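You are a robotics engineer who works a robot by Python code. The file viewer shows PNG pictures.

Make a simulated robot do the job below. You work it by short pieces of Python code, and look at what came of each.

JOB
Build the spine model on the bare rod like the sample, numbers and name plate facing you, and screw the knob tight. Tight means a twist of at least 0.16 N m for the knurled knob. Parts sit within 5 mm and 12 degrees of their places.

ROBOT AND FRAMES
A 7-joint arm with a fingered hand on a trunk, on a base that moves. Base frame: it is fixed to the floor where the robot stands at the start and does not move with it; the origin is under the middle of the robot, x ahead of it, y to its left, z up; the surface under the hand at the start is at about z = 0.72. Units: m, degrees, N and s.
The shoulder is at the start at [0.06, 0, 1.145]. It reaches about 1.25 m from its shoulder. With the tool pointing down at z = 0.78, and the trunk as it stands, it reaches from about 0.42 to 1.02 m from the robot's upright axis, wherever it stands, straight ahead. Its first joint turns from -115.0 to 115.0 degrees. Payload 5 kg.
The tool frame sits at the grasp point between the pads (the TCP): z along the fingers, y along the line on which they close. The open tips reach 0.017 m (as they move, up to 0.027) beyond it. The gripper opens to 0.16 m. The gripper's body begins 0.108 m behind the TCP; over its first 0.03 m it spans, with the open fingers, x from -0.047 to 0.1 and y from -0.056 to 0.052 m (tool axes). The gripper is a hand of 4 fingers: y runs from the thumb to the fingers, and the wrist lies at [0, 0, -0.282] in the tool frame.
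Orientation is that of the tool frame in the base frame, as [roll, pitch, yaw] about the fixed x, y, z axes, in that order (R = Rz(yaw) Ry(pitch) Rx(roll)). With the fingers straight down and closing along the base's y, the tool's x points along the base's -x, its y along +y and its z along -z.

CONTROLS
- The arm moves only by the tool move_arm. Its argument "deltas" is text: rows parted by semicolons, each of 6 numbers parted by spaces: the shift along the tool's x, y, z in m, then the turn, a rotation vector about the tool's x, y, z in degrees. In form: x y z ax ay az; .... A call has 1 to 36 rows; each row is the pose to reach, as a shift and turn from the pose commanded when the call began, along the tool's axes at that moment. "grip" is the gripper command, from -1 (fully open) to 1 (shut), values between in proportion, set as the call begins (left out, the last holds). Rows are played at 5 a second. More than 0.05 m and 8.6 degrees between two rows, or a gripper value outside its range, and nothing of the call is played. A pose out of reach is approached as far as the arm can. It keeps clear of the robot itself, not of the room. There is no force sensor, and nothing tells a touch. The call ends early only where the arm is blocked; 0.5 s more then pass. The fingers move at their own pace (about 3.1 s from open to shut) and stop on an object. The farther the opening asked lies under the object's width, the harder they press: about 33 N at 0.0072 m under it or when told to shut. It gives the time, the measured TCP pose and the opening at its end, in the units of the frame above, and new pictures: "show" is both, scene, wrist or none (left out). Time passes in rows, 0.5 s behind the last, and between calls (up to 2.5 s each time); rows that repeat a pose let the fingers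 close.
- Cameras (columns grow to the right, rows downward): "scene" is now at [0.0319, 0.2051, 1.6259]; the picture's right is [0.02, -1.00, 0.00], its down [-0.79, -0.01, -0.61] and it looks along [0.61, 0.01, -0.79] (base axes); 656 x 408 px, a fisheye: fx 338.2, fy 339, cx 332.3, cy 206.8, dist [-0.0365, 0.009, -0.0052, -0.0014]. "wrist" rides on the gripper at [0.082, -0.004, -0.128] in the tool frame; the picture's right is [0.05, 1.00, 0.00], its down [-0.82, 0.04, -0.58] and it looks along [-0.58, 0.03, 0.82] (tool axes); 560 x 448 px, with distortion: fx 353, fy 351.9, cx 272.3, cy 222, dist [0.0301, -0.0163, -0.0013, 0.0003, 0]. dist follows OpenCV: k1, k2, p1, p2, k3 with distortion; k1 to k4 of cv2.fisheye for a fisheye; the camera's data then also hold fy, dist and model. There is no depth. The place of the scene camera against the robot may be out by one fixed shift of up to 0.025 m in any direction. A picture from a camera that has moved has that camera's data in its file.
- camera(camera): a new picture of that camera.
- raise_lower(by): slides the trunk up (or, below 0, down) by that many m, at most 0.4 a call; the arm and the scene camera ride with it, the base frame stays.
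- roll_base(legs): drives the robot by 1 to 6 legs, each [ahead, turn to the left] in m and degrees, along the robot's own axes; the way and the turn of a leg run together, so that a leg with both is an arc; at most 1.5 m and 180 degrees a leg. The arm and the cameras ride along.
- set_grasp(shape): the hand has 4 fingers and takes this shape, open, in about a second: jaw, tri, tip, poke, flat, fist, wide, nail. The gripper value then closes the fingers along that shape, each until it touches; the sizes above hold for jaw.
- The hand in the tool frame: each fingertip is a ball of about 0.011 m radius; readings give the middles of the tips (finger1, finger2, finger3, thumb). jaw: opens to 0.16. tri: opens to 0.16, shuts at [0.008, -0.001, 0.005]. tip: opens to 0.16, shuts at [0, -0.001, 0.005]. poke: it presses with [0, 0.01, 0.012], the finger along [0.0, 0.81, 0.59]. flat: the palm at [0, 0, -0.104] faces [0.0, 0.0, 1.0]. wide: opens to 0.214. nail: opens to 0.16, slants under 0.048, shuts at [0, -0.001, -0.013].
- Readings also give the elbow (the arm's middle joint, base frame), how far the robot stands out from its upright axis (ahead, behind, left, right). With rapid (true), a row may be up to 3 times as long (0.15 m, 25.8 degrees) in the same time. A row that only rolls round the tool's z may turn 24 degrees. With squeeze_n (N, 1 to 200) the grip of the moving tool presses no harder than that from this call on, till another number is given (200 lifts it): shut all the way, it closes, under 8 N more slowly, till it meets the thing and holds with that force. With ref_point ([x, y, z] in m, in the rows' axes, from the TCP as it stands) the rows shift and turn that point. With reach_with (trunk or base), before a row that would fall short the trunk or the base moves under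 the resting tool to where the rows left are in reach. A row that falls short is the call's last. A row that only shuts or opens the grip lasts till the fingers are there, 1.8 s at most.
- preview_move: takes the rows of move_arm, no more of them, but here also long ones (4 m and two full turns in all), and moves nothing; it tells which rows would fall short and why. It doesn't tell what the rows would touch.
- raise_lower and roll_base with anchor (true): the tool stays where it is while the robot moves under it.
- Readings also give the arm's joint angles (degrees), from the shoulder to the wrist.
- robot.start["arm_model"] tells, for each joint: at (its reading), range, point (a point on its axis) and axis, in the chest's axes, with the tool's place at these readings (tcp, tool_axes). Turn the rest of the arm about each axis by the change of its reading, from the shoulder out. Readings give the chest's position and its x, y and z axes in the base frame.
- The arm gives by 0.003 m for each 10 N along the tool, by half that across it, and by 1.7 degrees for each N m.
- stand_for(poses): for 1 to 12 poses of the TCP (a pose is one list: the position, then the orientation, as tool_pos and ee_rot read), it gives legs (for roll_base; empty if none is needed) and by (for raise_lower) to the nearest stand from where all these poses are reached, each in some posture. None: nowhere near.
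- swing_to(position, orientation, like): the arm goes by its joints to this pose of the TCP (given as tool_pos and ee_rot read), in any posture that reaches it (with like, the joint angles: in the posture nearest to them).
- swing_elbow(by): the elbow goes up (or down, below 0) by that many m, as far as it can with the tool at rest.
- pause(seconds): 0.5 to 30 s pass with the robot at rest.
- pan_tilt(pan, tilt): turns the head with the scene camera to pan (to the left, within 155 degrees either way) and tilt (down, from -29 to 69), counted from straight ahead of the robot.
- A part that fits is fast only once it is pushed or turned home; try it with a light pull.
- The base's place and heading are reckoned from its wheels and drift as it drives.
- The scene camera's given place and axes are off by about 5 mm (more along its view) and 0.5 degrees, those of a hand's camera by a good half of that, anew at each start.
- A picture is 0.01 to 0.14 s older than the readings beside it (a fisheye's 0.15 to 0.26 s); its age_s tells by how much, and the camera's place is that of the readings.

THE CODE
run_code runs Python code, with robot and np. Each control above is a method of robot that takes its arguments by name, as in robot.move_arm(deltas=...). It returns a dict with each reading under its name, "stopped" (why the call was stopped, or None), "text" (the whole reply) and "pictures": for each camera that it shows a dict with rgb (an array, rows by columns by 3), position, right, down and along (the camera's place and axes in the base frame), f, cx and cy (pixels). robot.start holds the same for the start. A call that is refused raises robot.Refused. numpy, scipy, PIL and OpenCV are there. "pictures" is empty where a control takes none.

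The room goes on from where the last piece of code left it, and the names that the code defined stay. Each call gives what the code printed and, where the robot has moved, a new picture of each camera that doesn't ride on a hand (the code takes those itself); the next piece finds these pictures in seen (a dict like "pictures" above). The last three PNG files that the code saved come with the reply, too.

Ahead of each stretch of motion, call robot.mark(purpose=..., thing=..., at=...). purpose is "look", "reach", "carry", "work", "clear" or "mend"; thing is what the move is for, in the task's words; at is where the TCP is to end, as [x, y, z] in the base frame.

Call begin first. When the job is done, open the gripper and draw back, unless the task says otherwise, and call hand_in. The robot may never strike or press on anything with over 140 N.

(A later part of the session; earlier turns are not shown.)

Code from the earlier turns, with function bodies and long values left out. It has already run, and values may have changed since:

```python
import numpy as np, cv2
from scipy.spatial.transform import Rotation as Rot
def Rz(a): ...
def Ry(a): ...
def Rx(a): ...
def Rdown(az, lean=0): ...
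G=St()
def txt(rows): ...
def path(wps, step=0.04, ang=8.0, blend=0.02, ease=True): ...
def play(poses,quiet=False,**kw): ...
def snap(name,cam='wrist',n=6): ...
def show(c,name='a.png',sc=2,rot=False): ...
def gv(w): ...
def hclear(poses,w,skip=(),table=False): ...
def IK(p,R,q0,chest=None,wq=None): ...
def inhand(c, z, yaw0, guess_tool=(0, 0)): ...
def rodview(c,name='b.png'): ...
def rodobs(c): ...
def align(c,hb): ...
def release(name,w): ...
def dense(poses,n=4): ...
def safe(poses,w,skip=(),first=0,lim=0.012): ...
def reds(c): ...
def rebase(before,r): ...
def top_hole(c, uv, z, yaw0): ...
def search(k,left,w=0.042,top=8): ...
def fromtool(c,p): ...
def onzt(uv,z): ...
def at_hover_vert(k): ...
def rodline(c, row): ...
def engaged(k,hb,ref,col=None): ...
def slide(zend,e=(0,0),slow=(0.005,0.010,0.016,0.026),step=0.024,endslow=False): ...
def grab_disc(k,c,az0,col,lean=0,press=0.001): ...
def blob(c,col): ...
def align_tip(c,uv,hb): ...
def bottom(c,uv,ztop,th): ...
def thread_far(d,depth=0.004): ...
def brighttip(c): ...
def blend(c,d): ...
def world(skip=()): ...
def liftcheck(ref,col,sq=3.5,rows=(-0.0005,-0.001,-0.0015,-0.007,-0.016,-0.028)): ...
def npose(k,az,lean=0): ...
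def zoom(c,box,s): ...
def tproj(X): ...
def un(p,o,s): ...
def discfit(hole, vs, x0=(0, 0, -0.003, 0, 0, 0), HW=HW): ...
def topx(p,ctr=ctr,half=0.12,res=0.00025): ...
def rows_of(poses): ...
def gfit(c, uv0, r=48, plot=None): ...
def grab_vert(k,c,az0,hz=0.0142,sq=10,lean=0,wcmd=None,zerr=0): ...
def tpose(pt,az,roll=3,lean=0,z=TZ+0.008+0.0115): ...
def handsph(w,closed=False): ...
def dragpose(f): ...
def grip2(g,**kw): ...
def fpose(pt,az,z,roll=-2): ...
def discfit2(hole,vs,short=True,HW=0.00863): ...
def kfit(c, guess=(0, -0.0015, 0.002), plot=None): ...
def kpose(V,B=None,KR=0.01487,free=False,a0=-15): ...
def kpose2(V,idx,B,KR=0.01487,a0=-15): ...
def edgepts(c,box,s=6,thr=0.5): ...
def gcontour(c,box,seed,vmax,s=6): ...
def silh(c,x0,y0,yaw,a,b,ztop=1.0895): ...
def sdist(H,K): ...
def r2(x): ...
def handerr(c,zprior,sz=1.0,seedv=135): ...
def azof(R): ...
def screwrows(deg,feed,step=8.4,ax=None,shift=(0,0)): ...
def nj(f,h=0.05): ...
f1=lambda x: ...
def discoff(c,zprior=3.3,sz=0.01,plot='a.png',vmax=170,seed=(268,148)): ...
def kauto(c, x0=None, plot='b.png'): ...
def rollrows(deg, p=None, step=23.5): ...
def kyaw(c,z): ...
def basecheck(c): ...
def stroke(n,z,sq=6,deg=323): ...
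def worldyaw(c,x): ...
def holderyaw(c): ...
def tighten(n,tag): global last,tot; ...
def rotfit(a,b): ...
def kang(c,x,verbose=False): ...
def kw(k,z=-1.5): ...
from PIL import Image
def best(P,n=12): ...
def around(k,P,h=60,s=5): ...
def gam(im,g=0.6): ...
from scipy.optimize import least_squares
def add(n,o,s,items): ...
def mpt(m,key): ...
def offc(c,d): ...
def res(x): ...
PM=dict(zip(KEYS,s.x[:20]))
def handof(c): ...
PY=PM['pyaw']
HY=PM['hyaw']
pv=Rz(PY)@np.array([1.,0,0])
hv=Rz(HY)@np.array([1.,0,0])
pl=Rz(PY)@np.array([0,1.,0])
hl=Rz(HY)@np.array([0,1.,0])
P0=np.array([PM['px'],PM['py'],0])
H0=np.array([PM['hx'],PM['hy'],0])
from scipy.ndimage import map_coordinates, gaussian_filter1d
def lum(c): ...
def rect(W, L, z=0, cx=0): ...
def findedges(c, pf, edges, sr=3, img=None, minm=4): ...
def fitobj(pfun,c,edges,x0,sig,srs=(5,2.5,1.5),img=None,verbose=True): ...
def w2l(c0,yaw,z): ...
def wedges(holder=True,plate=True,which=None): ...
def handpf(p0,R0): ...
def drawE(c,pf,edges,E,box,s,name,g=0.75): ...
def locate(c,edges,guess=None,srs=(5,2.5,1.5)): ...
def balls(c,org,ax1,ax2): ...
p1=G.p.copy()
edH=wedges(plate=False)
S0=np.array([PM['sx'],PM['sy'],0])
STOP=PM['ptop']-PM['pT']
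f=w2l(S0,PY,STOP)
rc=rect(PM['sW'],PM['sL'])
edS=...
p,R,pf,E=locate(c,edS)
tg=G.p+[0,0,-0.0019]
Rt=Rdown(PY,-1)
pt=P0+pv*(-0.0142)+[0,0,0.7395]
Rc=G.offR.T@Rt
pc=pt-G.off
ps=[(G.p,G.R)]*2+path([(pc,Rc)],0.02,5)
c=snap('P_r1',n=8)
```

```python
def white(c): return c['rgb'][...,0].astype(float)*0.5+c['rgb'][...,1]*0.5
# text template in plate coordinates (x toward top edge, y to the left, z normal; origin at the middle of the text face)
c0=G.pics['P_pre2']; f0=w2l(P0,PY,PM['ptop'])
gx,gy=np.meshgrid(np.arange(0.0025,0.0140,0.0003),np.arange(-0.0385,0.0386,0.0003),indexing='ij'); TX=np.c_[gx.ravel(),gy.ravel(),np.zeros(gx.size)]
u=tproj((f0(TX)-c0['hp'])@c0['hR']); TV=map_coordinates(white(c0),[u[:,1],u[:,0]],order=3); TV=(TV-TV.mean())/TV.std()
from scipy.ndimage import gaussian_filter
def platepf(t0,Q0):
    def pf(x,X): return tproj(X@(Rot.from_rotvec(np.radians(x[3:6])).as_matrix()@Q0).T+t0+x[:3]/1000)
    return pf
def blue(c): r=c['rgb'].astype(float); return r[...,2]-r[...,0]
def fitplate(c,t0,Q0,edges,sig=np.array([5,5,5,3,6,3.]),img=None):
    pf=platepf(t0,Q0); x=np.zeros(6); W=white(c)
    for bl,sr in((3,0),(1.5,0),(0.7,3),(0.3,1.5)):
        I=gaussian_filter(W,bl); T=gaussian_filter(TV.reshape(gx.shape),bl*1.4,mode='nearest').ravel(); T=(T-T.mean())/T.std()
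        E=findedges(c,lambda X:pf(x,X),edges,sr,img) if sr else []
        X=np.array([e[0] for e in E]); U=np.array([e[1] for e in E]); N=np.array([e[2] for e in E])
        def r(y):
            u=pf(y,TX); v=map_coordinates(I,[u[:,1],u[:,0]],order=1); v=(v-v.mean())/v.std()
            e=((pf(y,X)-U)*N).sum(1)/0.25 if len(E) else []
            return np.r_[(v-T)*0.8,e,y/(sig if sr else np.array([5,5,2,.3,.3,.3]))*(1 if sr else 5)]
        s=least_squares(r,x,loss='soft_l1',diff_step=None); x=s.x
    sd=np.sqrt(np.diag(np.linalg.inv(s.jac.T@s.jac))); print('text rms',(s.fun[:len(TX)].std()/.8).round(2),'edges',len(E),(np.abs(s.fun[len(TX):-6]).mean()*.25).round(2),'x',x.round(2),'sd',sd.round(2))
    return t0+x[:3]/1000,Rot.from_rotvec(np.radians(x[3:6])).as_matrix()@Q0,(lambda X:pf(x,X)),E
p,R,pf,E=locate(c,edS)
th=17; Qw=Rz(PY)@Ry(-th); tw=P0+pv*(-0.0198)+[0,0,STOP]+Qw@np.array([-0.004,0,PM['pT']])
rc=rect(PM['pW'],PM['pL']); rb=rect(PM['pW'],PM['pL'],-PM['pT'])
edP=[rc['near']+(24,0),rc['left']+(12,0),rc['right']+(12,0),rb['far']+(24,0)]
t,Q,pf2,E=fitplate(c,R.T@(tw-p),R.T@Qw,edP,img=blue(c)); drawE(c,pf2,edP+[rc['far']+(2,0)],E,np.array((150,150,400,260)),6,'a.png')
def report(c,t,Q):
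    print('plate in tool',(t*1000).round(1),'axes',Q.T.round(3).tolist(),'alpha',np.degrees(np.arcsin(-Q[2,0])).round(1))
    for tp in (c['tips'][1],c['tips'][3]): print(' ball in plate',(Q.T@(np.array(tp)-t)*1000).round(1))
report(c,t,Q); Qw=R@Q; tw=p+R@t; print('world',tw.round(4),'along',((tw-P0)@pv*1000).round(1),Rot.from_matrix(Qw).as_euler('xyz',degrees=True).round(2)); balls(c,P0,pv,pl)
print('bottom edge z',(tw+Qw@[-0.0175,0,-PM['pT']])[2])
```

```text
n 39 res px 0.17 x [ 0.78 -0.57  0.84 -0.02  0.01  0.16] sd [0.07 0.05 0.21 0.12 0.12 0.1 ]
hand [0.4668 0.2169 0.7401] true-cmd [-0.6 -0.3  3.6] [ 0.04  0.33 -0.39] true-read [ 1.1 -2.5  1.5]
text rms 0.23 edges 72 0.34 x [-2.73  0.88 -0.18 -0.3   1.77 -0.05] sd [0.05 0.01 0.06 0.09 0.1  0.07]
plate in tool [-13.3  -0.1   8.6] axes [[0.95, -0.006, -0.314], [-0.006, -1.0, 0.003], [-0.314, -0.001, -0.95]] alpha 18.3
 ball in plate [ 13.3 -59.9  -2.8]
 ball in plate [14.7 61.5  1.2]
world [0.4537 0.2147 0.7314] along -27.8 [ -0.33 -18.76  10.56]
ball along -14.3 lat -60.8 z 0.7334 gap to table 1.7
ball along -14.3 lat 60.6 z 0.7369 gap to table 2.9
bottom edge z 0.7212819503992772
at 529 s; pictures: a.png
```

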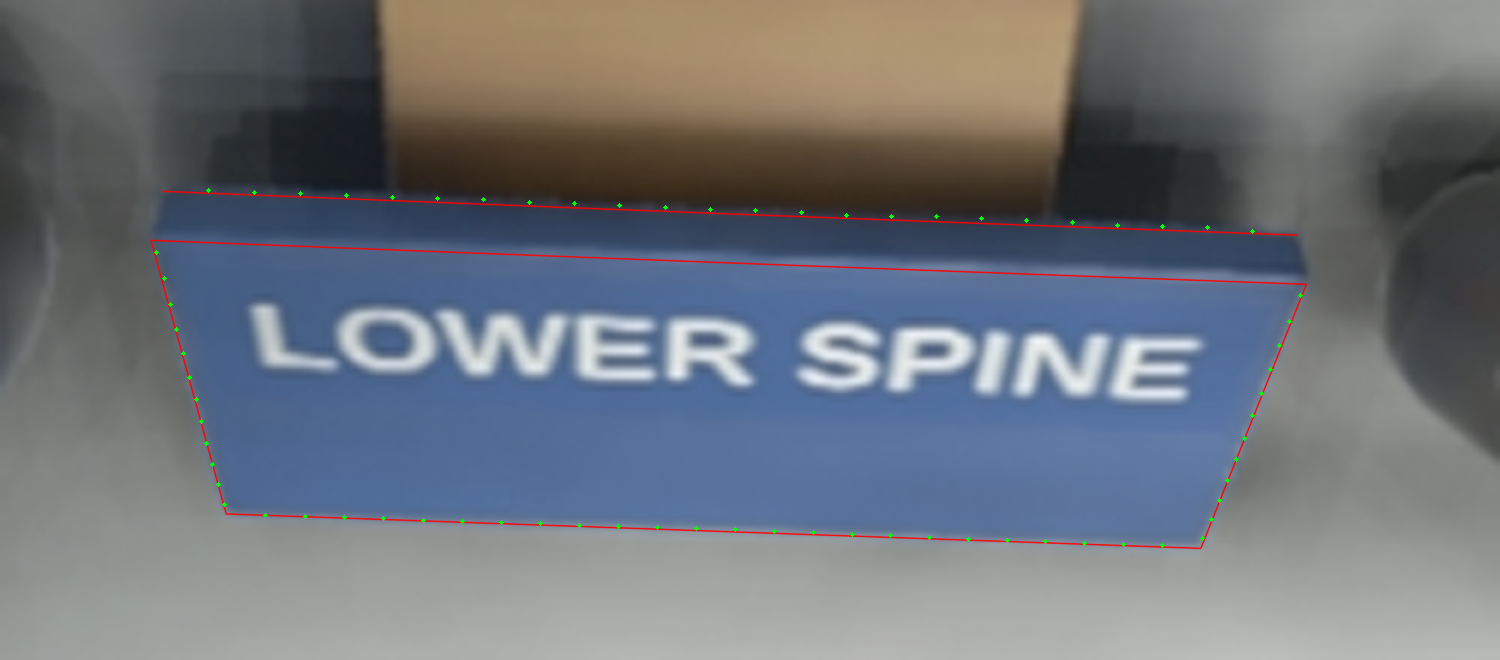

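```python
tg=G.p-pv*0.0045+[0,0,-0.0018]
robot.mark(purpose='reach',thing='name plate',at=tg.round(3).tolist())
play([((G.p+tg)/2,G.R),(tg,G.R)])
c=snap('P_r2',n=6); p,R,pf,E=locate(c,edS); t,Q,pf2,E=fitplate(c,R.T@(tw-p),R.T@Qw,edP,img=blue(c)); report(c,t,Q); balls(c,P0,pv,pl)
bp=[Q.T@(np.array(c['tips'][i])-t) for i in(1,3)]
if all(0.007<b[0]<0.012 for b in bp) and bp[1][2]<0.002:
    play([(G.p,G.R)]*4,grip=gv(0.07),squeeze_n=15); c=snap('P_g2',n=8); print(G.last['fingertips']); show(c,'a.png',2)
    t,Q,pf2,E=fitplate(c,t,Q,edP,img=blue(c)); report(c,t,Q)
```

```text
t 530.3 tcp [0.4619, 0.2186, 0.7369] err mm [-1.1  2.2  2.2] deg [-0.3   0.06 -0.41] open 0.1001 q [-5.0, 39.1, 5.9, 108.3, -7.7, 32.4, 95.9] elb [0.1801, 0.1495, 1.384] chest [-0.2249, 0.1157, 1.023]
n 39 res px 0.17 x [ 0.6  -0.33  1.11 -0.01  0.01  0.21] sd [0.06 0.06 0.17 0.12 0.12 0.1 ]
hand [0.4628 0.2164 0.7387] true-cmd [-0.2 -0.   4. ] [-0.31  0.06 -0.35] true-read [ 0.9 -2.2  1.8]
text rms 0.24 edges 72 0.29 x [ 0.01  0.02  0.39 -0.04  0.43 -0.04] sd [0.04 0.01 0.06 0.09 0.09 0.06]
plate in tool [-9.3 -0.   7.6] axes [[0.948, -0.004, -0.317], [-0.006, -1.0, -0.003], [-0.317, 0.004, -0.948]] alpha 18.5
 ball in plate [  9.3 -60.5  -1.2]
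 ball in plate [10.4 61.6  1.1]
ball along -18.4 lat -61.3 z 0.7334 gap to table 1.7
ball along -18.3 lat 60.8 z 0.7351 gap to table 1.1
t 531.6 tcp [0.462, 0.2182, 0.7371] err mm [-1.   1.8  2.4] deg [-0.02  0.21 -0.41] open 0.0784 q [-4.8, 39.1, 6.1, 108.3, -7.6, 32.5, 95.7] elb [0.183, 0.1465, 1.3864] chest [-0.2249, 0.1156, 1.0229]
[[0.0296, 0.1134, -0.006], [-0.0003, 0.047, 0.0056], [-0.0298, 0.1126, -0.004], [0.0002, -0.055, 0.0038]]
text rms 0.23 edges 63 0.31 x [-0.2  -3.24 -0.09 -0.74 -0.55 -0.34] sd [0.05 0.01 0.07 0.1  0.09 0.06]
plate in tool [-9.5 -3.3  7.5] axes [[0.951, -0.014, -0.308], [-0.012, -1.0, 0.01], [-0.308, -0.006, -0.951]] alpha 17.9
 ball in plate [  8.6 -50.4  -1.3]
 ball in plate [11.1 51.6  0.8]
at 532 s; pictures: scene, a.png
```

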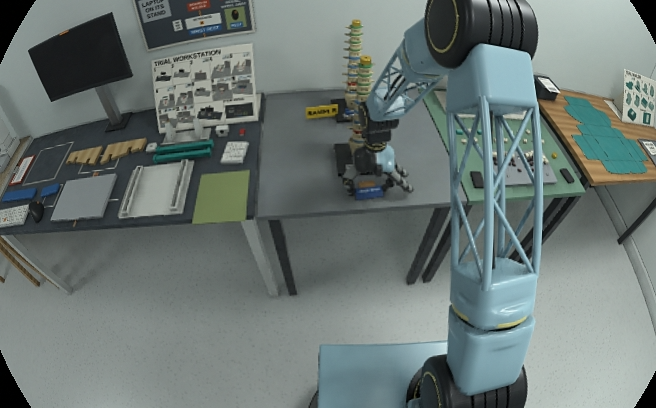

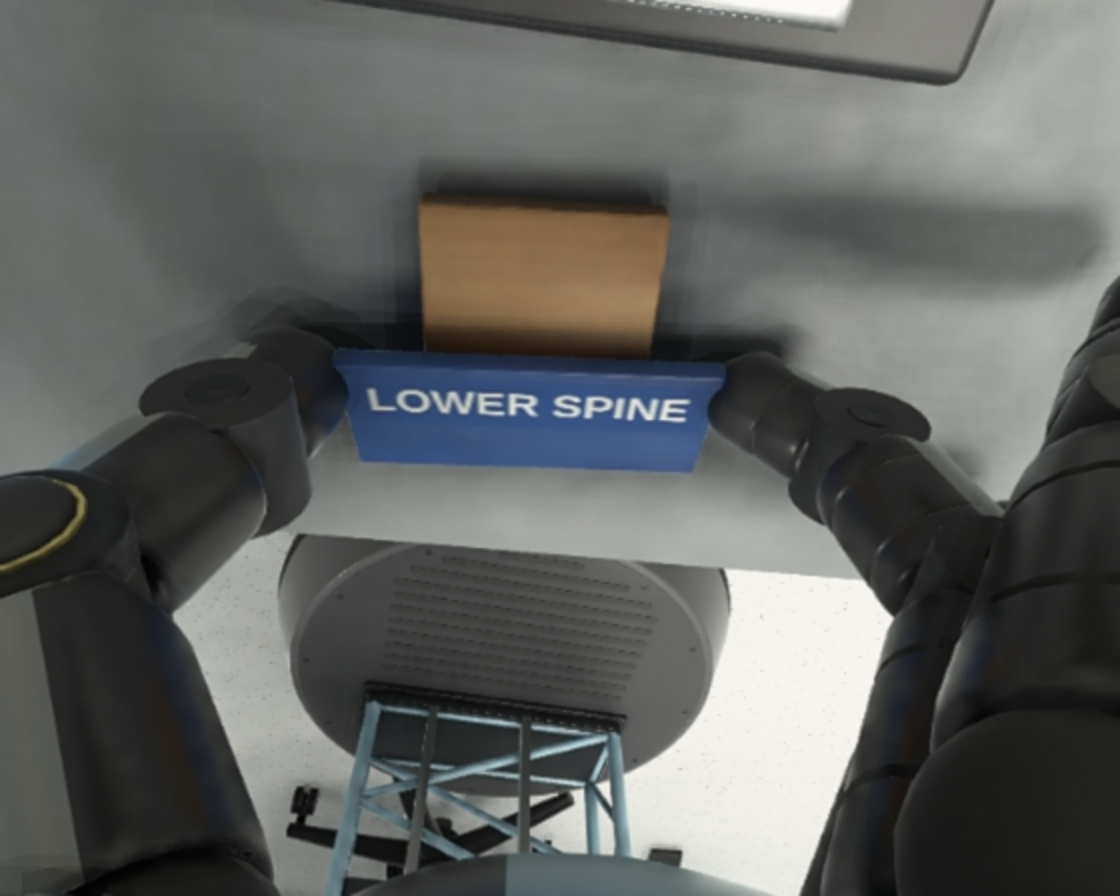

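```python
G.pt,G.pQ=t.copy(),Q.copy()
def handfor(gap,dn=0,dl=0,pitch=0,roll=0,yaw=0,t=None,Q=None):
    # true hand pose that puts the middle of the plate's bottom face `gap` over the slot mouth; pitch>0: plate top leans away from robot
    t=G.pt if t is None else t; Q=G.pQ if Q is None else Q
    Qw=Rz(HY+yaw)@Rx(roll)@Ry(-90+pitch); R=Qw@Q.T
    b=np.array([-PM['pW']/2,0,-PM['pT']/2]); pb=H0+hv*dn+hl*dl+[0,0,PM['htop']+gap]
    return pb-R@(t+Q@b),R
ph,Rh=handfor(0.012); print(ph,Rot.from_matrix(Rdown(HY,0).T@Rh).as_rotvec(degrees=True))
G.off=np.array([-0.0003,0.0003,0.003]); G.offR=Rot.from_rotvec(np.radians([0,0.1,-0.3])).as_matrix()
wps=[(G.p+[-0.002,0,0.028],Rdown(PY,-8)),(P0+pv*0.012+[0,0,0.797],Rdown(PY-0.5,-45)),(ph-G.off,G.offR.T@Rh)]
ps=path(wps,0.025,6); print(len(ps),hclear(dense(ps),0.08,('plate',),table=True))
q=np.array(G.last['joint angles'])
for p_,R_ in ps:
    q,e=IK(p_,R_,q,wq=np.zeros(7)); print(p_.round(3),q.round(0),round(e,2))
pr=robot.preview_move(deltas=txt(rows_of(ps))); print(pr['text'])
```

```text
[0.537  0.2347 0.7925] [ 0.9143 72.0457  0.2165]
14 [(-0.002, 'table'), (0.013, 'stack'), (0.021, 'base')]
[0.462 0.216 0.742] [ -4.  38.   6. 110.  -8.  30.  95.] 0.0
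[0.462 0.217 0.759] [ -4.  35.   6. 114.  -8.  24.  96.] 0.0
[0.466 0.217 0.768] [ -5.  33.   5. 117.  -9.  16.  96.] 0.0
[0.471 0.218 0.773] [ -6.  32.   3. 121.  -9.   9.  97.] 0.0
[0.476 0.219 0.779] [ -8.  31.   1. 124.  -9.   0.  97.] 0.0
[0.481 0.22  0.784] [-10.  30.  -1. 127.  -8.  -8.  97.] 0.0
[0.485 0.221 0.789] [-11.  30.  -3. 129.  -6. -16.  96.] 0.0
[0.491 0.222 0.794] [-12.  31.  -4. 131.  -5. -25.  95.] 0.0
[0.498 0.224 0.796] [-13.  33.  -5. 133.  -3. -34.  94.] 0.0
[0.507 0.227 0.795] [-14.  35.  -5. 134.  -1. -43.  94.] 0.0
[0.516 0.229 0.793] [-15.  39.  -5. 134.   1. -52.  94.] 0.0
[0.526 0.231 0.791] [-15.  42.  -5. 134.   2. -60.  94.] 0.0
[0.534 0.234 0.79 ] [-15.  45.  -5. 133.   4. -68.  94.] 0.0
[0.537 0.234 0.789] [-16.  47.  -5. 132.   5. -71.  94.] 0.0
every row is in reach
fingertips at the last pose, as now bent (base frame): [[0.552, 0.123, 0.82], [0.547, 0.19, 0.789], [0.535, 0.124, 0.762], [0.534, 0.291, 0.791]]
at 532 s; pictures: scene
```

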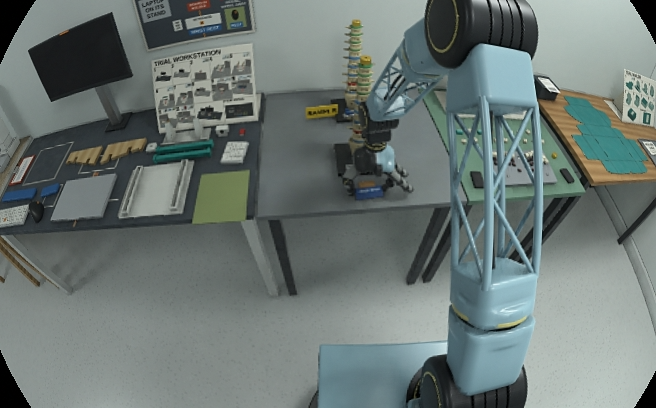

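```python
robot.mark(purpose='carry',thing='name plate',at=ps[-1][0].round(3).tolist())
play(ps); c=snap('P_hov',n=10); show(c,'a.png',2); print(G.last['fingertips'])
t,Q,pf2,E=fitplate(c,G.pt,G.pQ,edP,img=blue(c)); report(c,t,Q)
```

```text
t 534.9 tcp [0.5342, 0.2353, 0.7891] err mm [-3.1  0.9 -0.4] deg [ 0.2   0.24 -0.1 ] open 0.0778 q [-19.1, 46.2, -8.2, 132.7, 4.6, -70.1, 97.2] elb [0.2047, 0.2378, 1.3362] chest [-0.2249, 0.116, 1.0224]
[[0.0306, 0.1025, 0.0023], [-0.0003, 0.047, 0.0056], [-0.0294, 0.095, 0.0038], [0.0001, -0.0542, 0.0044]]
text rms 0.26 edges 63 0.38 x [-0.06  0.41  0.09  0.52 -0.02  0.11] sd [0.05 0.01 0.07 0.11 0.1  0.07]
plate in tool [-9.5 -2.9  7.6] axes [[0.951, -0.01, -0.308], [-0.01, -1.0, 0.001], [-0.308, 0.002, -0.951]] alpha 17.9
 ball in plate [  8.9 -49.9  -0.9]
 ball in plate [10.6 51.2 -0.1]
at 535 s; pictures: scene, a.png
```

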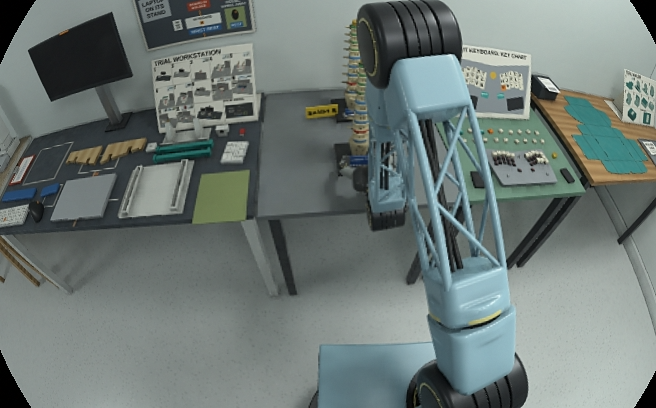

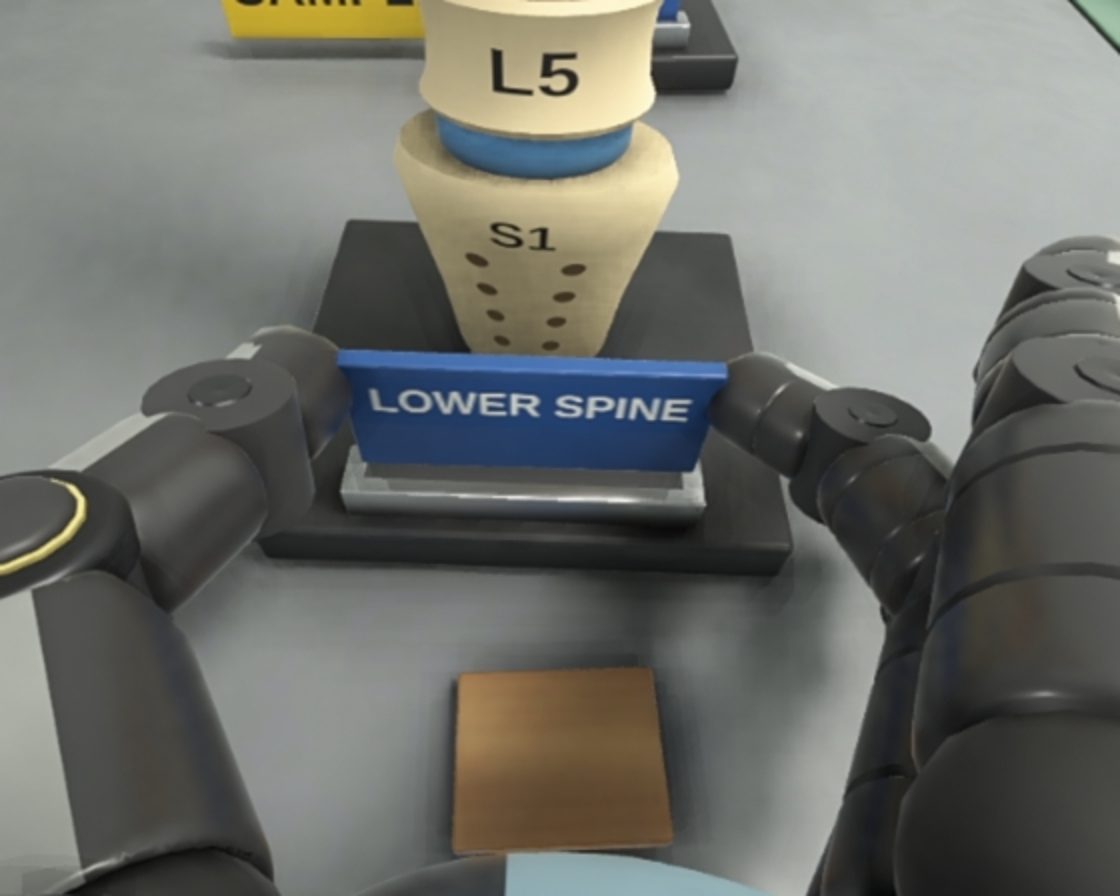

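```python
G.pt,G.pQ=t.copy(),Q.copy()
Image.fromarray(gam(zoom(c,(160,205,265,270),14),0.8)).save('a.png')
Image.fromarray(gam(zoom(c,(265,205,370,270),14),0.8)).save('b.png')
f=w2l(S0,PY,STOP); rs=rect(PM['sW'],PM['sL'])
edS2=[(f(rs[k][0]),f(rs[k][1]),16,-1) for k in('far','left','right')]
fh=w2l(H0,HY,PM['htop']); rh=rect(PM['hW'],PM['hL']); rl=rect(PM['lW'],PM['lL'])
edH=[(fh(rh['left'][0]),fh(rh['left'][1]),6,-1),(fh(rh['right'][0]),fh(rh['right'][1]),6,-1),(fh(rl['near'][0]),fh(rl['near'][1]),24,1)]
G.dr=np.array([0.8,-2.2,1.0])/1000
p,R,pf,E=locate(c,edS2+edH); drawE(c,pf,edS2+wedges(plate=False),E,np.array((120,165,410,435)),5,'c.png')
def rel(p,R,t,Q):
    Qw=Rz(-HY)@R@Q; o=Rz(-HY)@(p+R@t-H0-[0,0,PM['htop']])
    L=[o+Qw@np.array([-PM['pW']/2,b*PM['pL']/2,-PM['pT']/2]) for b in(1,-1)]
    e=Rot.from_matrix(Qw@Ry(90)).as_rotvec(degrees=True)
    print('bottom mid-line ends (fwd,left,up) L',(L[0]*1000).round(2),'R',(L[1]*1000).round(2),'mid',((L[0]+L[1])*500).round(2),'roll,pitch,yaw',e.round(2)); return (L[0]+L[1])/2,e
rel(p,R,t,Q)
```

```text
n 84 res px 0.36 x [0.14 0.21 0.57 0.17 0.05 0.75] sd [0.14 0.17 0.13 0.18 0.12 0.07]
hand [0.5351 0.2333 0.7907] true-cmd [-2.1 -1.1  1.2] [0.36 0.29 0.5 ] true-read [ 0.9 -2.   1.6]
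bottom mid-line ends (fwd,left,up) L [-2.93 40.29 10.59] R [ -1.1  -42.71   9.65] mid [-2.02 -1.21 10.12] roll,pitch,yaw [0.65 0.17 1.26]
at 535 s; pictures: a.png, b.png, c.png
```

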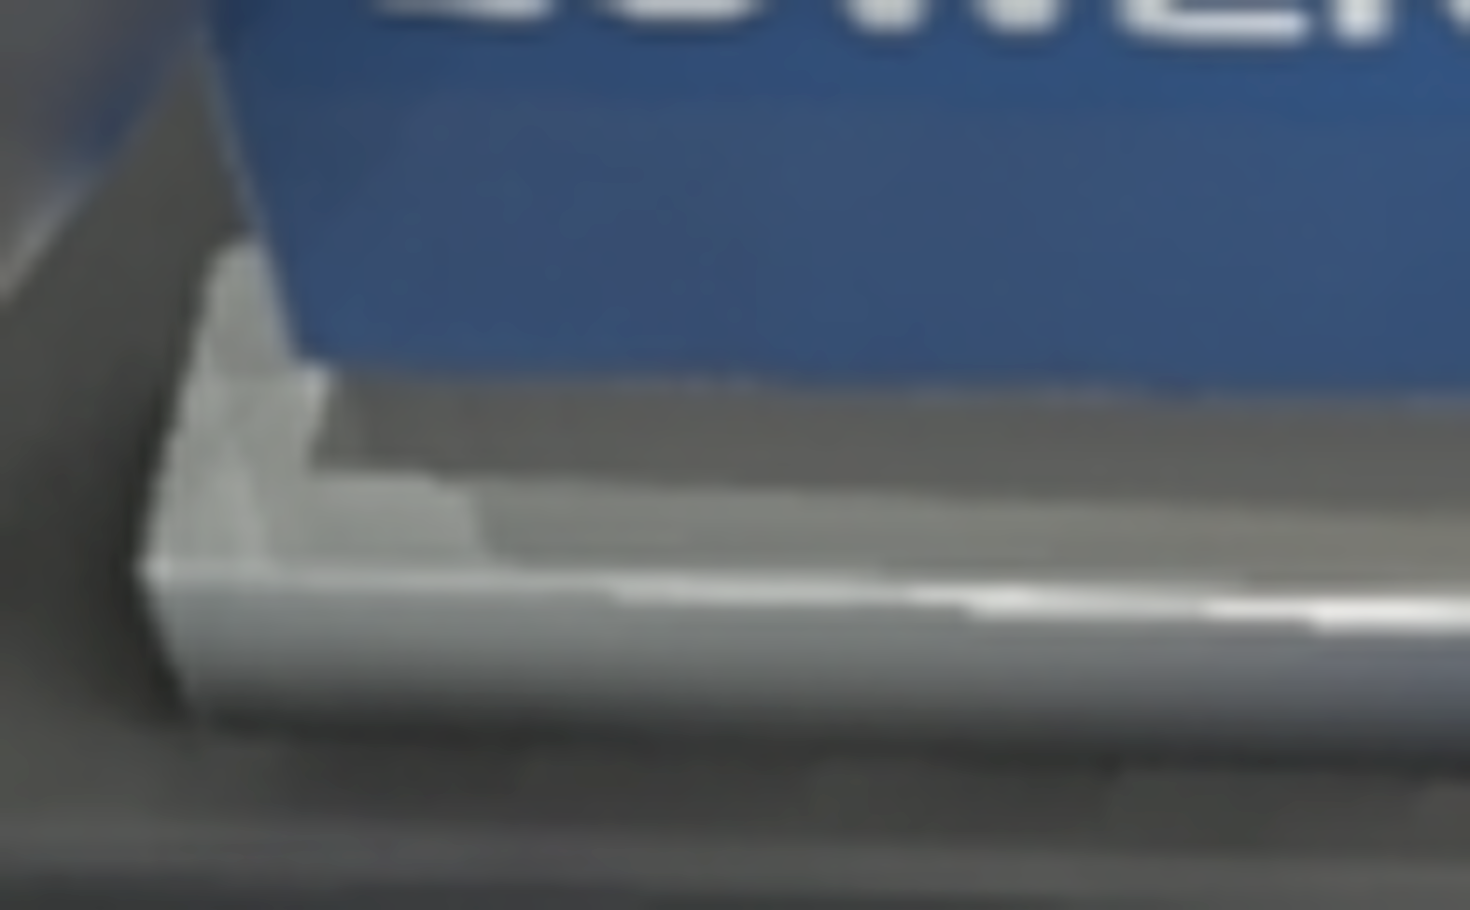

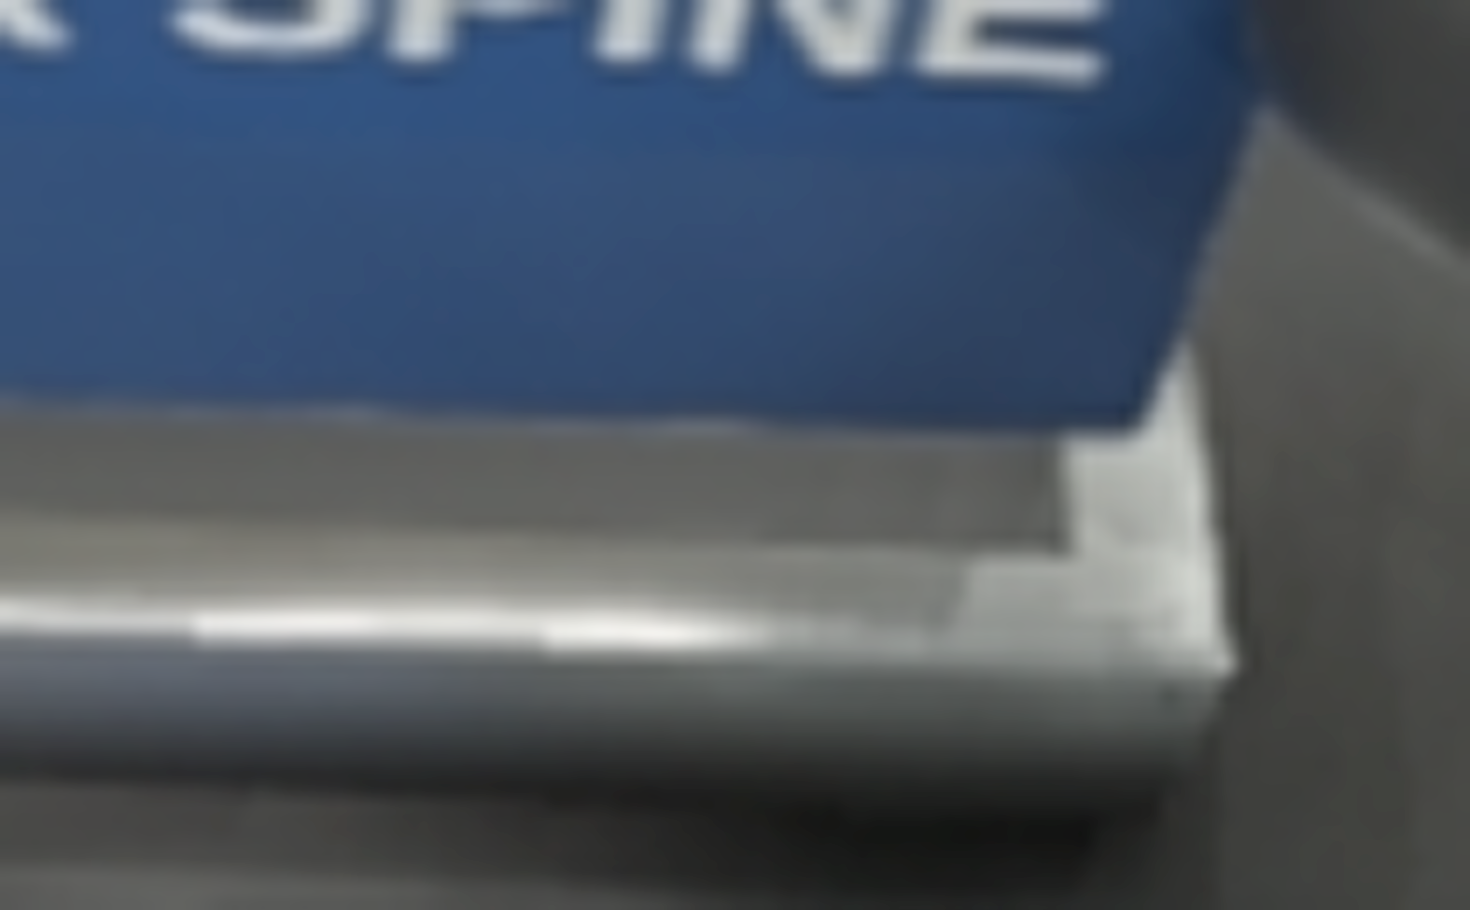

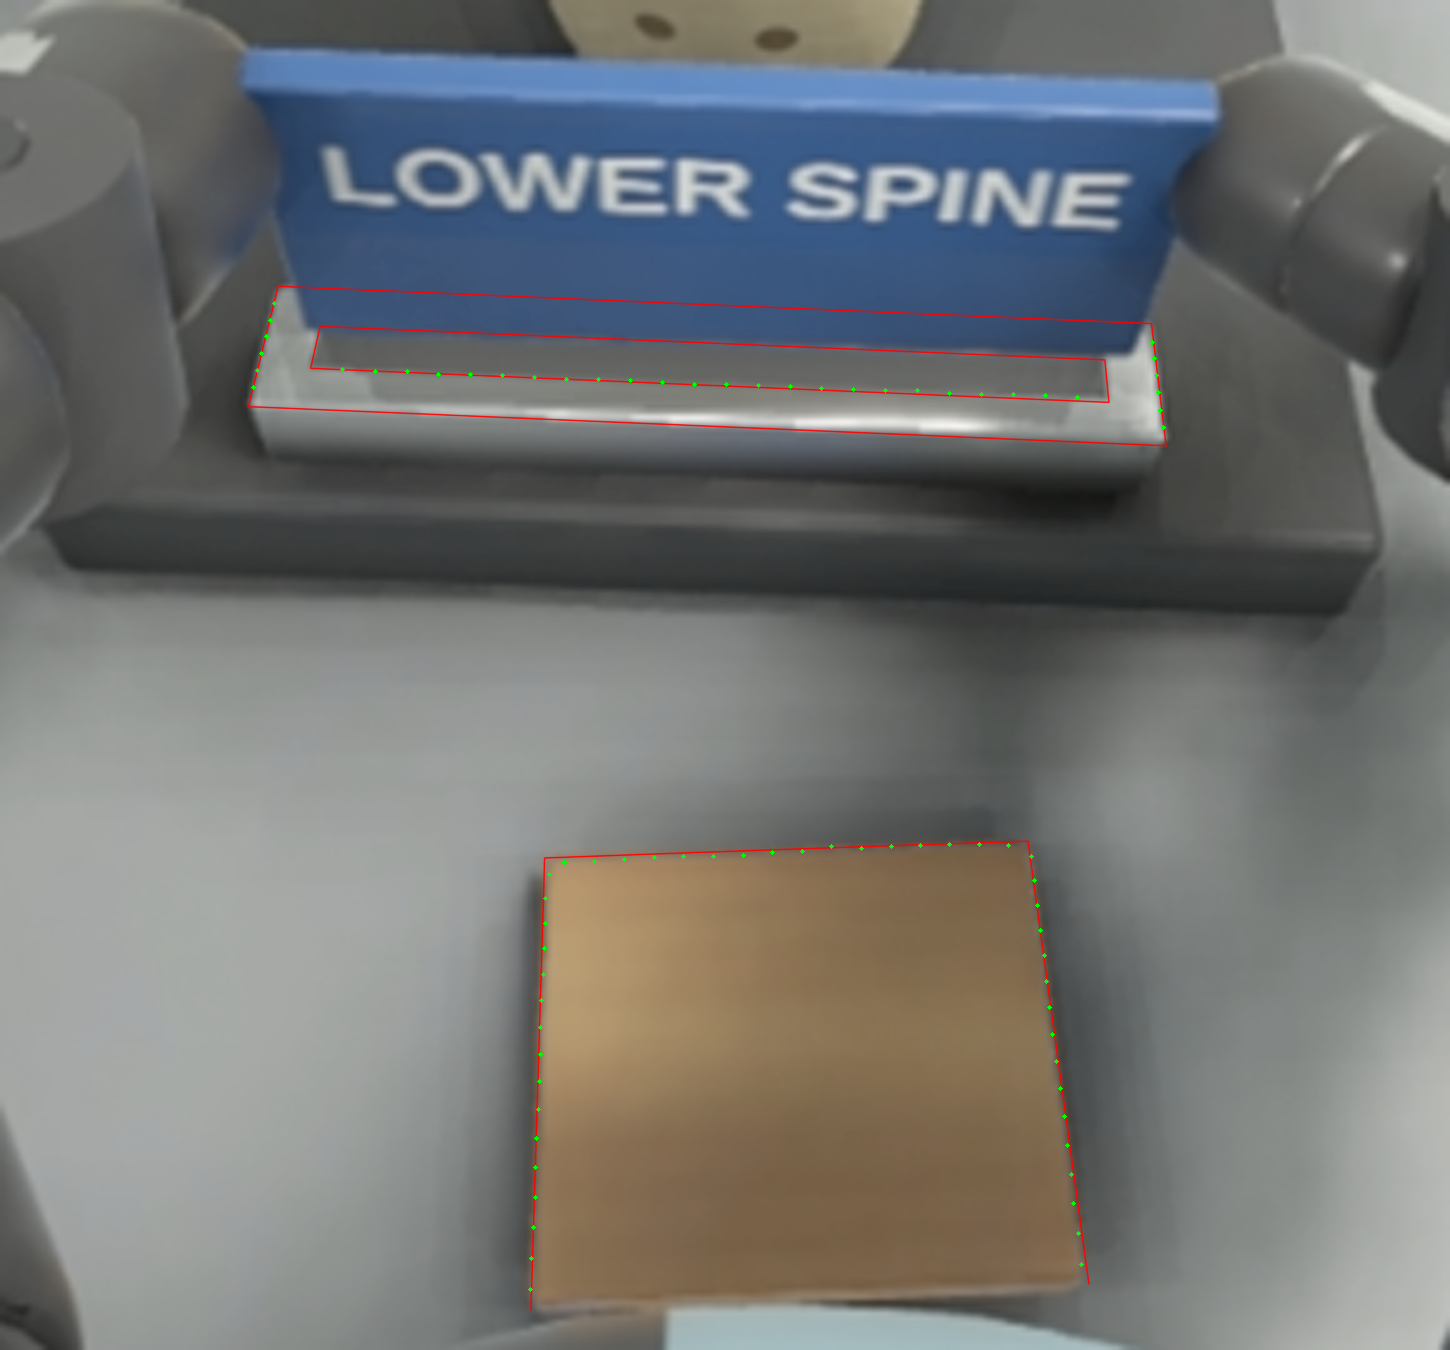

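```python
def medges(m,which):
    E={}
    fh=w2l((m['hx'],m['hy']),m['hyaw'],m['htop']); fs=w2l((m['sx'],m['sy']),m['pyaw'],m['ptop']-m['pT']); fp=w2l((m['px'],m['py']),m['pyaw'],m['ptop'])
    for k,(a,b) in rect(m['hW'],m['hL']).items(): E['H'+k]=(fh(a),fh(b),24 if k in('far','near') else 6,-1)
    for k,(a,b) in rect(m['lW'],m['lL']).items(): E['L'+k]=(fh(a),fh(b),24 if k in('far','near') else 3,1)
    for k,(a,b) in rect(m['sW'],m['sL']).items():
        E['S'+k]=(fs(a),fs(b),16,-1)
    E['Sr2']=(E['Sright'][0],E['Sright'][0]*.45+E['Sright'][1]*.55,10,-1); E['Sl2']=(E['Sleft'][1]*.45+E['Sleft'][0]*.55,E['Sleft'][1],10,-1)
    for k,(a,b) in rect(m['pW'],m['pL']).items(): E['P'+k]=(fp(a),fp(b),24 if k in('far','near') else 12,-1)
    return {k:E[k] for k in which}
HL=['Hfar','Hleft','Hright','Lfar','Lnear','Lleft','Lright']; PP=['Pnear','Pleft','Pright']
VIEWS={'P_h':HL+PP,'P_pre':HL+PP,'P_pre2':HL+PP,'P_hov':['Hleft','Hright','Lnear','Lleft','Lright','Sfar','Sleft','Sright'],'P_r1':['Sfar','Sr2','Sl2','Lnear','Hright'],'P_r2':['Sfar','Sr2','Sl2']}
OBS=[]
for n,wh in VIEWS.items():
    cc=G.pics[n]; pf_=lambda X:tproj((X-cc['hp'])@cc['hR'])
    for k,e in medges(PM,wh).items():
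        for x,u,nn in findedges(cc,pf_,[e],2,blue(cc) if k[0]=='P' else None):
            OBS.append((n,k,float((x-e[0])@(e[1]-e[0])/((e[1]-e[0])**2).sum()),u,nn))
FREE=['hx','hy','hyaw','htop','hL','hW','lL','lW','sx','sy','sL','sW','pL','pW']; SG=np.array([.0005,.0005,.3,.0004,.0004,.001,.0004,.0005,.0005,.0005,.0005,.001,.0002,.0002])
VN=list(VIEWS); grp={}
for o in OBS: grp.setdefault((o[0],o[1]),[]).append(o[2:])
grp={k:(np.array([a[0] for a in v]),np.array([a[1] for a in v]),np.array([a[2] for a in v])) for k,v in grp.items()}
def res2(x,rep=False):
    m=dict(PM); m.update({k:PM[k]+x[i]*SG[i] for i,k in enumerate(FREE)}); D=x[len(FREE):].reshape(-1,6); r=[]
    for i,n in enumerate(VN):
        cc=G.pics[n]; pf_=handpf(cc['tp']+G.dr,cc['tR']); ee=medges(m,VIEWS[n])
        for k in VIEWS[n]:
            if (n,k) not in grp: continue
            tt,U,N=grp[n,k]; a,b=ee[k][:2]; e=((pf_(D[i],a+tt[:,None]*(b-a))-U)*N).sum(1); r.append(e/0.3/np.sqrt(max(1,len(tt)/6)))
            if rep: print(n,k,len(tt),e.mean().round(2),(np.polyfit(tt,e,1)[0].round(2) if len(tt)>5 else ''),end=' | ')
    if rep: return m,D
    return np.r_[np.concatenate(r),x[:len(FREE)],(D/np.array([1,1,1,.12,.12,.4])).ravel()]
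s=least_squares(res2,np.zeros(len(FREE)+6*len(VN)),loss='soft_l1'); m2,D2=res2(s.x,True); print(); print({k:round(m2[k],5) for k in FREE}); print(D2.round(2))
```

```text
P_h Hfar 24 -0.04 0.01 | P_h Hleft 6 -0.06 -0.65 | P_h Hright 6 0.09 0.93 | P_h Lfar 24 0.05 -0.24 | P_h Lnear 24 -0.05 0.24 | P_h Lleft 3 0.17  | P_h Lright 3 -0.16  | P_h Pnear 24 0.07 0.01 | P_h Pleft 12 -0.07 -0.24 | P_h Pright 12 -0.05 -0.2 | P_pre Hfar 12 -0.0 -0.08 | P_pre Hleft 4 0.08  | P_pre Hright 6 0.12 1.17 | P_pre Lfar 24 -0.01 -0.05 | P_pre Lnear 24 0.01 0.17 | P_pre Lleft 3 -0.06  | P_pre Lright 3 -0.04  | P_pre Pnear 24 -0.03 -0.04 | P_pre Pleft 12 0.03 -0.21 | P_pre Pright 12 0.02 0.1 | P_pre2 Hfar 11 0.03 0.07 | P_pre2 Hleft 3 -0.08  | P_pre2 Hright 6 0.17 1.31 | P_pre2 Lfar 22 -0.03 0.0 | P_pre2 Lnear 24 0.0 0.12 | P_pre2 Lleft 2 0.13  | P_pre2 Lright 3 -0.1  | P_pre2 Pnear 24 -0.01 -0.12 | P_pre2 Pleft 12 0.02 -0.44 | P_pre2 Pright 12 -0.01 0.07 | P_hov Hleft 6 -0.04 -0.05 | P_hov Hright 6 -0.05 -0.05 | P_hov Lnear 24 0.06 -1.02 | P_hov Lleft 3 0.15  | P_hov Lright 3 0.06  | P_hov Sfar 16 0.03 -0.93 | P_hov Sleft 16 0.05 0.99 | P_hov Sright 16 0.09 1.12 | P_r1 Sfar 16 -0.02 -0.01 | P_r1 Sr2 9 -0.09 0.85 | P_r1 Sl2 10 -0.04 0.08 | P_r1 Lnear 3 -0.19  | P_r1 Hright 2 0.51  | P_r2 Sfar 16 0.09 -0.62 | P_r2 Sr2 9 -0.02 0.76 | P_r2 Sl2 10 0.0 0.04 | 
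{'hx': np.float64(0.54326), 'hy': np.float64(0.23912), 'hyaw': np.float64(5.82541), 'htop': np.float64(0.75206), 'hL': np.float64(0.09481), 'hW': np.float64(0.01564), 'lL': np.float64(0.08433), 'lW': np.float64(0.0059), 'sx': np.float64(0.48098), 'sy': np.float64(0.22082), 'sL': np.float64(0.04944), 'sW': np.float64(0.03974), 'pL': np.float64(0.08314), 'pW': np.float64(0.03491)}
[[-0.22  0.36 -0.11 -0.02  0.05  0.03]
 [-0.48 -0.48 -1.23 -0.    0.01 -0.07]
 [-0.28  0.37  0.05 -0.02 -0.01 -0.06]
 [ 0.17  0.51  0.48  0.14  0.04  0.6 ]
 [-0.07 -0.09  0.17  0.02  0.01 -0.06]
 [-0.29  0.15  0.23 -0.01  0.    0.05]]
at 535 s; pictures: none, as the robot has not moved
```

```python
PM=m2; HY=PM['hyaw']; hv=Rz(HY)@np.array([1.,0,0]); hl=Rz(HY)@np.array([0,1.,0]); H0=np.array([PM['hx'],PM['hy'],0]); S0=np.array([PM['sx'],PM['sy'],0])
def locate(c,edges,guess=None,srs=(4,2.5,1.5),sig=(3,3,3,.3,.3,2)):
    p0=c['tp']+G.dr if guess is None else guess; R0=G.dR@c['tR']; pf=handpf(p0,R0)
    x,E=fitobj(pf,c,edges,np.zeros(6),np.array(sig,float),srs)
    p=p0+x[:3]/1000; R=Rot.from_rotvec(np.radians(x[3:])).as_matrix()@R0; c['hp'],c['hR']=p,R
    print('hand',p.round(4),'true-cmd',((p-c['cp'])*1000).round(1),Rot.from_matrix(R@c['cR'].T).as_rotvec(degrees=True).round(2),'true-read',((p-c['tp'])*1000).round(1))
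    return p,R,(lambda X:pf(x,X)),E
G.dR=Rz(0.7); edI=list(medges(PM,VIEWS['P_hov']).values())
c=G.pics['P_hov']; p,R,pf,E=locate(c,edI); rel(p,R,G.pt,G.pQ)
p2,R2,pf_,E_=locate(c,edI[:5],sig=(3,3,3,.15,.15,2)); rel(p2,R2,G.pt,G.pQ)
# plate edges again, on brightness, with the top face's two edges
rc=rect(PM['pW'],PM['pL']); rb=rect(PM['pW'],PM['pL'],-PM['pT'])
cut=lambda e,a,b:(e[0]+(e[1]-e[0])*a,e[0]+(e[1]-e[0])*b)
edP2=[rc['near']+(24,0),cut(rc['left'],0,0.45)+(8,0),cut(rc['right'],0.55,1)+(8,0),rb['far']+(24,0)]
t,Q,pf2,E2=fitplate(c,G.pt,G.pQ,edP2,img=blue(c)); report(c,t,Q); rel(p,R,t,Q)
drawE(c,pf2,edP2+[rc['far']+(2,0)],E2,np.array((160,165,375,265)),7,'a.png')
```

```text
n 90 res px 0.17 x [ 0.75 -0.44  0.26  1.17  0.66  0.18] sd [0.21 0.19 0.11 0.2  0.22 0.07]
hand [0.5358 0.2327 0.7904] true-cmd [-1.5 -1.7  0.9] [1.37 0.9  0.78] true-read [ 1.6 -2.6  1.3]
bottom mid-line ends (fwd,left,up) L [-3.07 39.87 10.73] R [ -0.74 -43.2    8.24] mid [-1.9  -1.66  9.49] roll,pitch,yaw [1.71 0.67 1.62]
n 42 res px 0.09 x [ 0.07  0.68  0.47  0.02  0.   -0.57] sd [0.13 0.15 0.12 0.15 0.15 0.13]
hand [0.5351 0.2338 0.7906] true-cmd [-2.2 -0.6  1.1] [0.22 0.25 0.03] true-read [ 0.9 -1.5  1.5]
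bottom mid-line ends (fwd,left,up) L [-2.78 40.4  10.04] R [ -1.53 -42.73   9.32] mid [-2.15 -1.17  9.68] roll,pitch,yaw [0.5  0.14 0.86]
text rms 0.26 edges 64 0.4 x [-0.01  0.    0.02  0.01  0.04  0.01] sd [0.05 0.01 0.07 0.12 0.1  0.08]
plate in tool [-9.6 -2.9  7.6] axes [[0.951, -0.009, -0.309], [-0.01, -1.0, 0.001], [-0.308, 0.002, -0.951]] alpha 18.0
 ball in plate [  9.  -49.9  -0.8]
 ball in plate [10.7 51.3 -0. ]
bottom mid-line ends (fwd,left,up) L [-3.04 39.87 10.72] R [ -0.7  -43.2    8.21] mid [-1.87 -1.66  9.47] roll,pitch,yaw [1.72 0.63 1.62]
at 535 s; pictures: a.png
```

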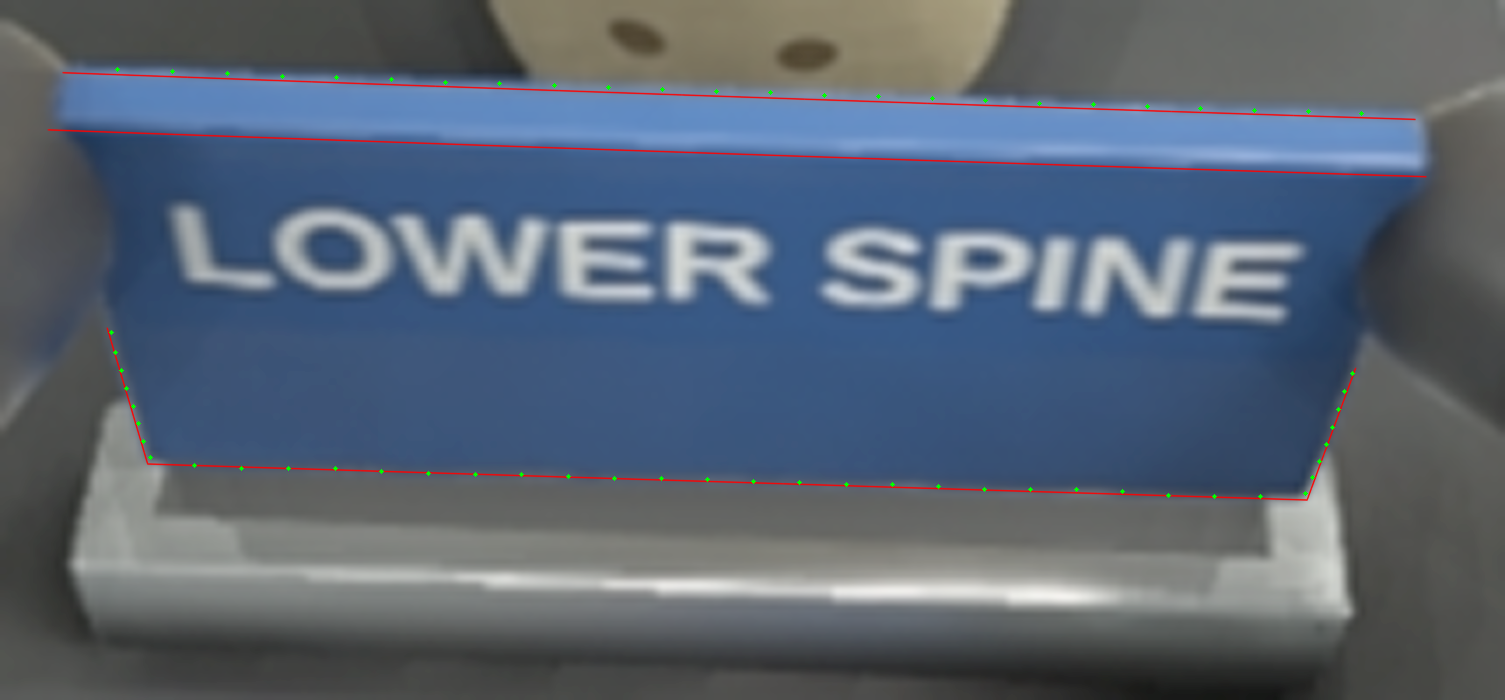

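```python
edI=list(medges(PM,['Hleft','Hright','Lnear','Lleft','Lright']).values()); G.dR=Rz(0.1); G.dr=np.array([0.9,-1.5,1.5])/1000
def cmdfor(p,R,ph,Rh): return G.p+(ph-p),(Rh@R.T)@G.R
ph,Rh=handfor(0.003); pc,Rc=cmdfor(p2,R2,ph,Rh)
robot.mark(purpose='carry',thing='name plate',at=pc.round(3).tolist())
mid=(np.r_[pc[:2],G.p[2]-0.002],Rc)
play([mid,(pc+[0,0,0.0015],Rc),(pc,Rc)])
def look(name):
    c=snap(name,n=10); p,R,pf,E=locate(c,edI,sig=(3,3,3,.15,.15,1)); t,Q,pf2,E2=fitplate(c,G.pt,G.pQ,edP2,img=blue(c)); report(c,t,Q); m,e=rel(p,R,t,Q)
    drawE(c,pf,edI,E,np.array((160,165,375,275)),7,'a.png'); Image.fromarray(gam(zoom(c,(160,205,375,275),7),0.75)).save('b.png')
    return c,p,R,t,Q,m,e
c,p,R,t,Q,m,e=look('P_n1')
```

```text
t 535.8 tcp [0.5385, 0.2376, 0.7837] err mm [-0.6  1.5  0.9] deg [ 0.25  0.4  -0.17] open 0.0778 q [-19.8, 47.2, -7.8, 131.9, 6.8, -70.0, 96.5] elb [0.2101, 0.2422, 1.3282] chest [-0.2246, 0.1157, 1.0224]
n 41 res px 0.27 x [ 2.46  0.43 -1.79  0.05  0.02 -0.92] sd [0.13 0.14 0.14 0.16 0.15 0.15]
hand [0.5419 0.2365 0.7834] true-cmd [2.7 0.4 0.6] [ 0.31  0.42 -0.99] true-read [ 3.4 -1.1 -0.3]
text rms 0.27 edges 64 0.41 x [-0.    0.    0.05  0.03  0.25  0.02] sd [0.05 0.01 0.07 0.12 0.1  0.08]
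plate in tool [-9.6 -2.9  7.6] axes [[0.95, -0.009, -0.312], [-0.009, -1.0, 0.0], [-0.312, 0.003, -0.95]] alpha 18.2
 ball in plate [  9.  -49.9  -0.8]
 ball in plate [10.6 51.3 -0.1]
bottom mid-line ends (fwd,left,up) L [ 5.82 42.02  2.58] R [  4.38 -41.1    2.39] mid [5.1  0.46 2.48] roll,pitch,yaw [ 0.13 -0.08 -0.99]
at 536 s; pictures: scene, a.png, b.png
```

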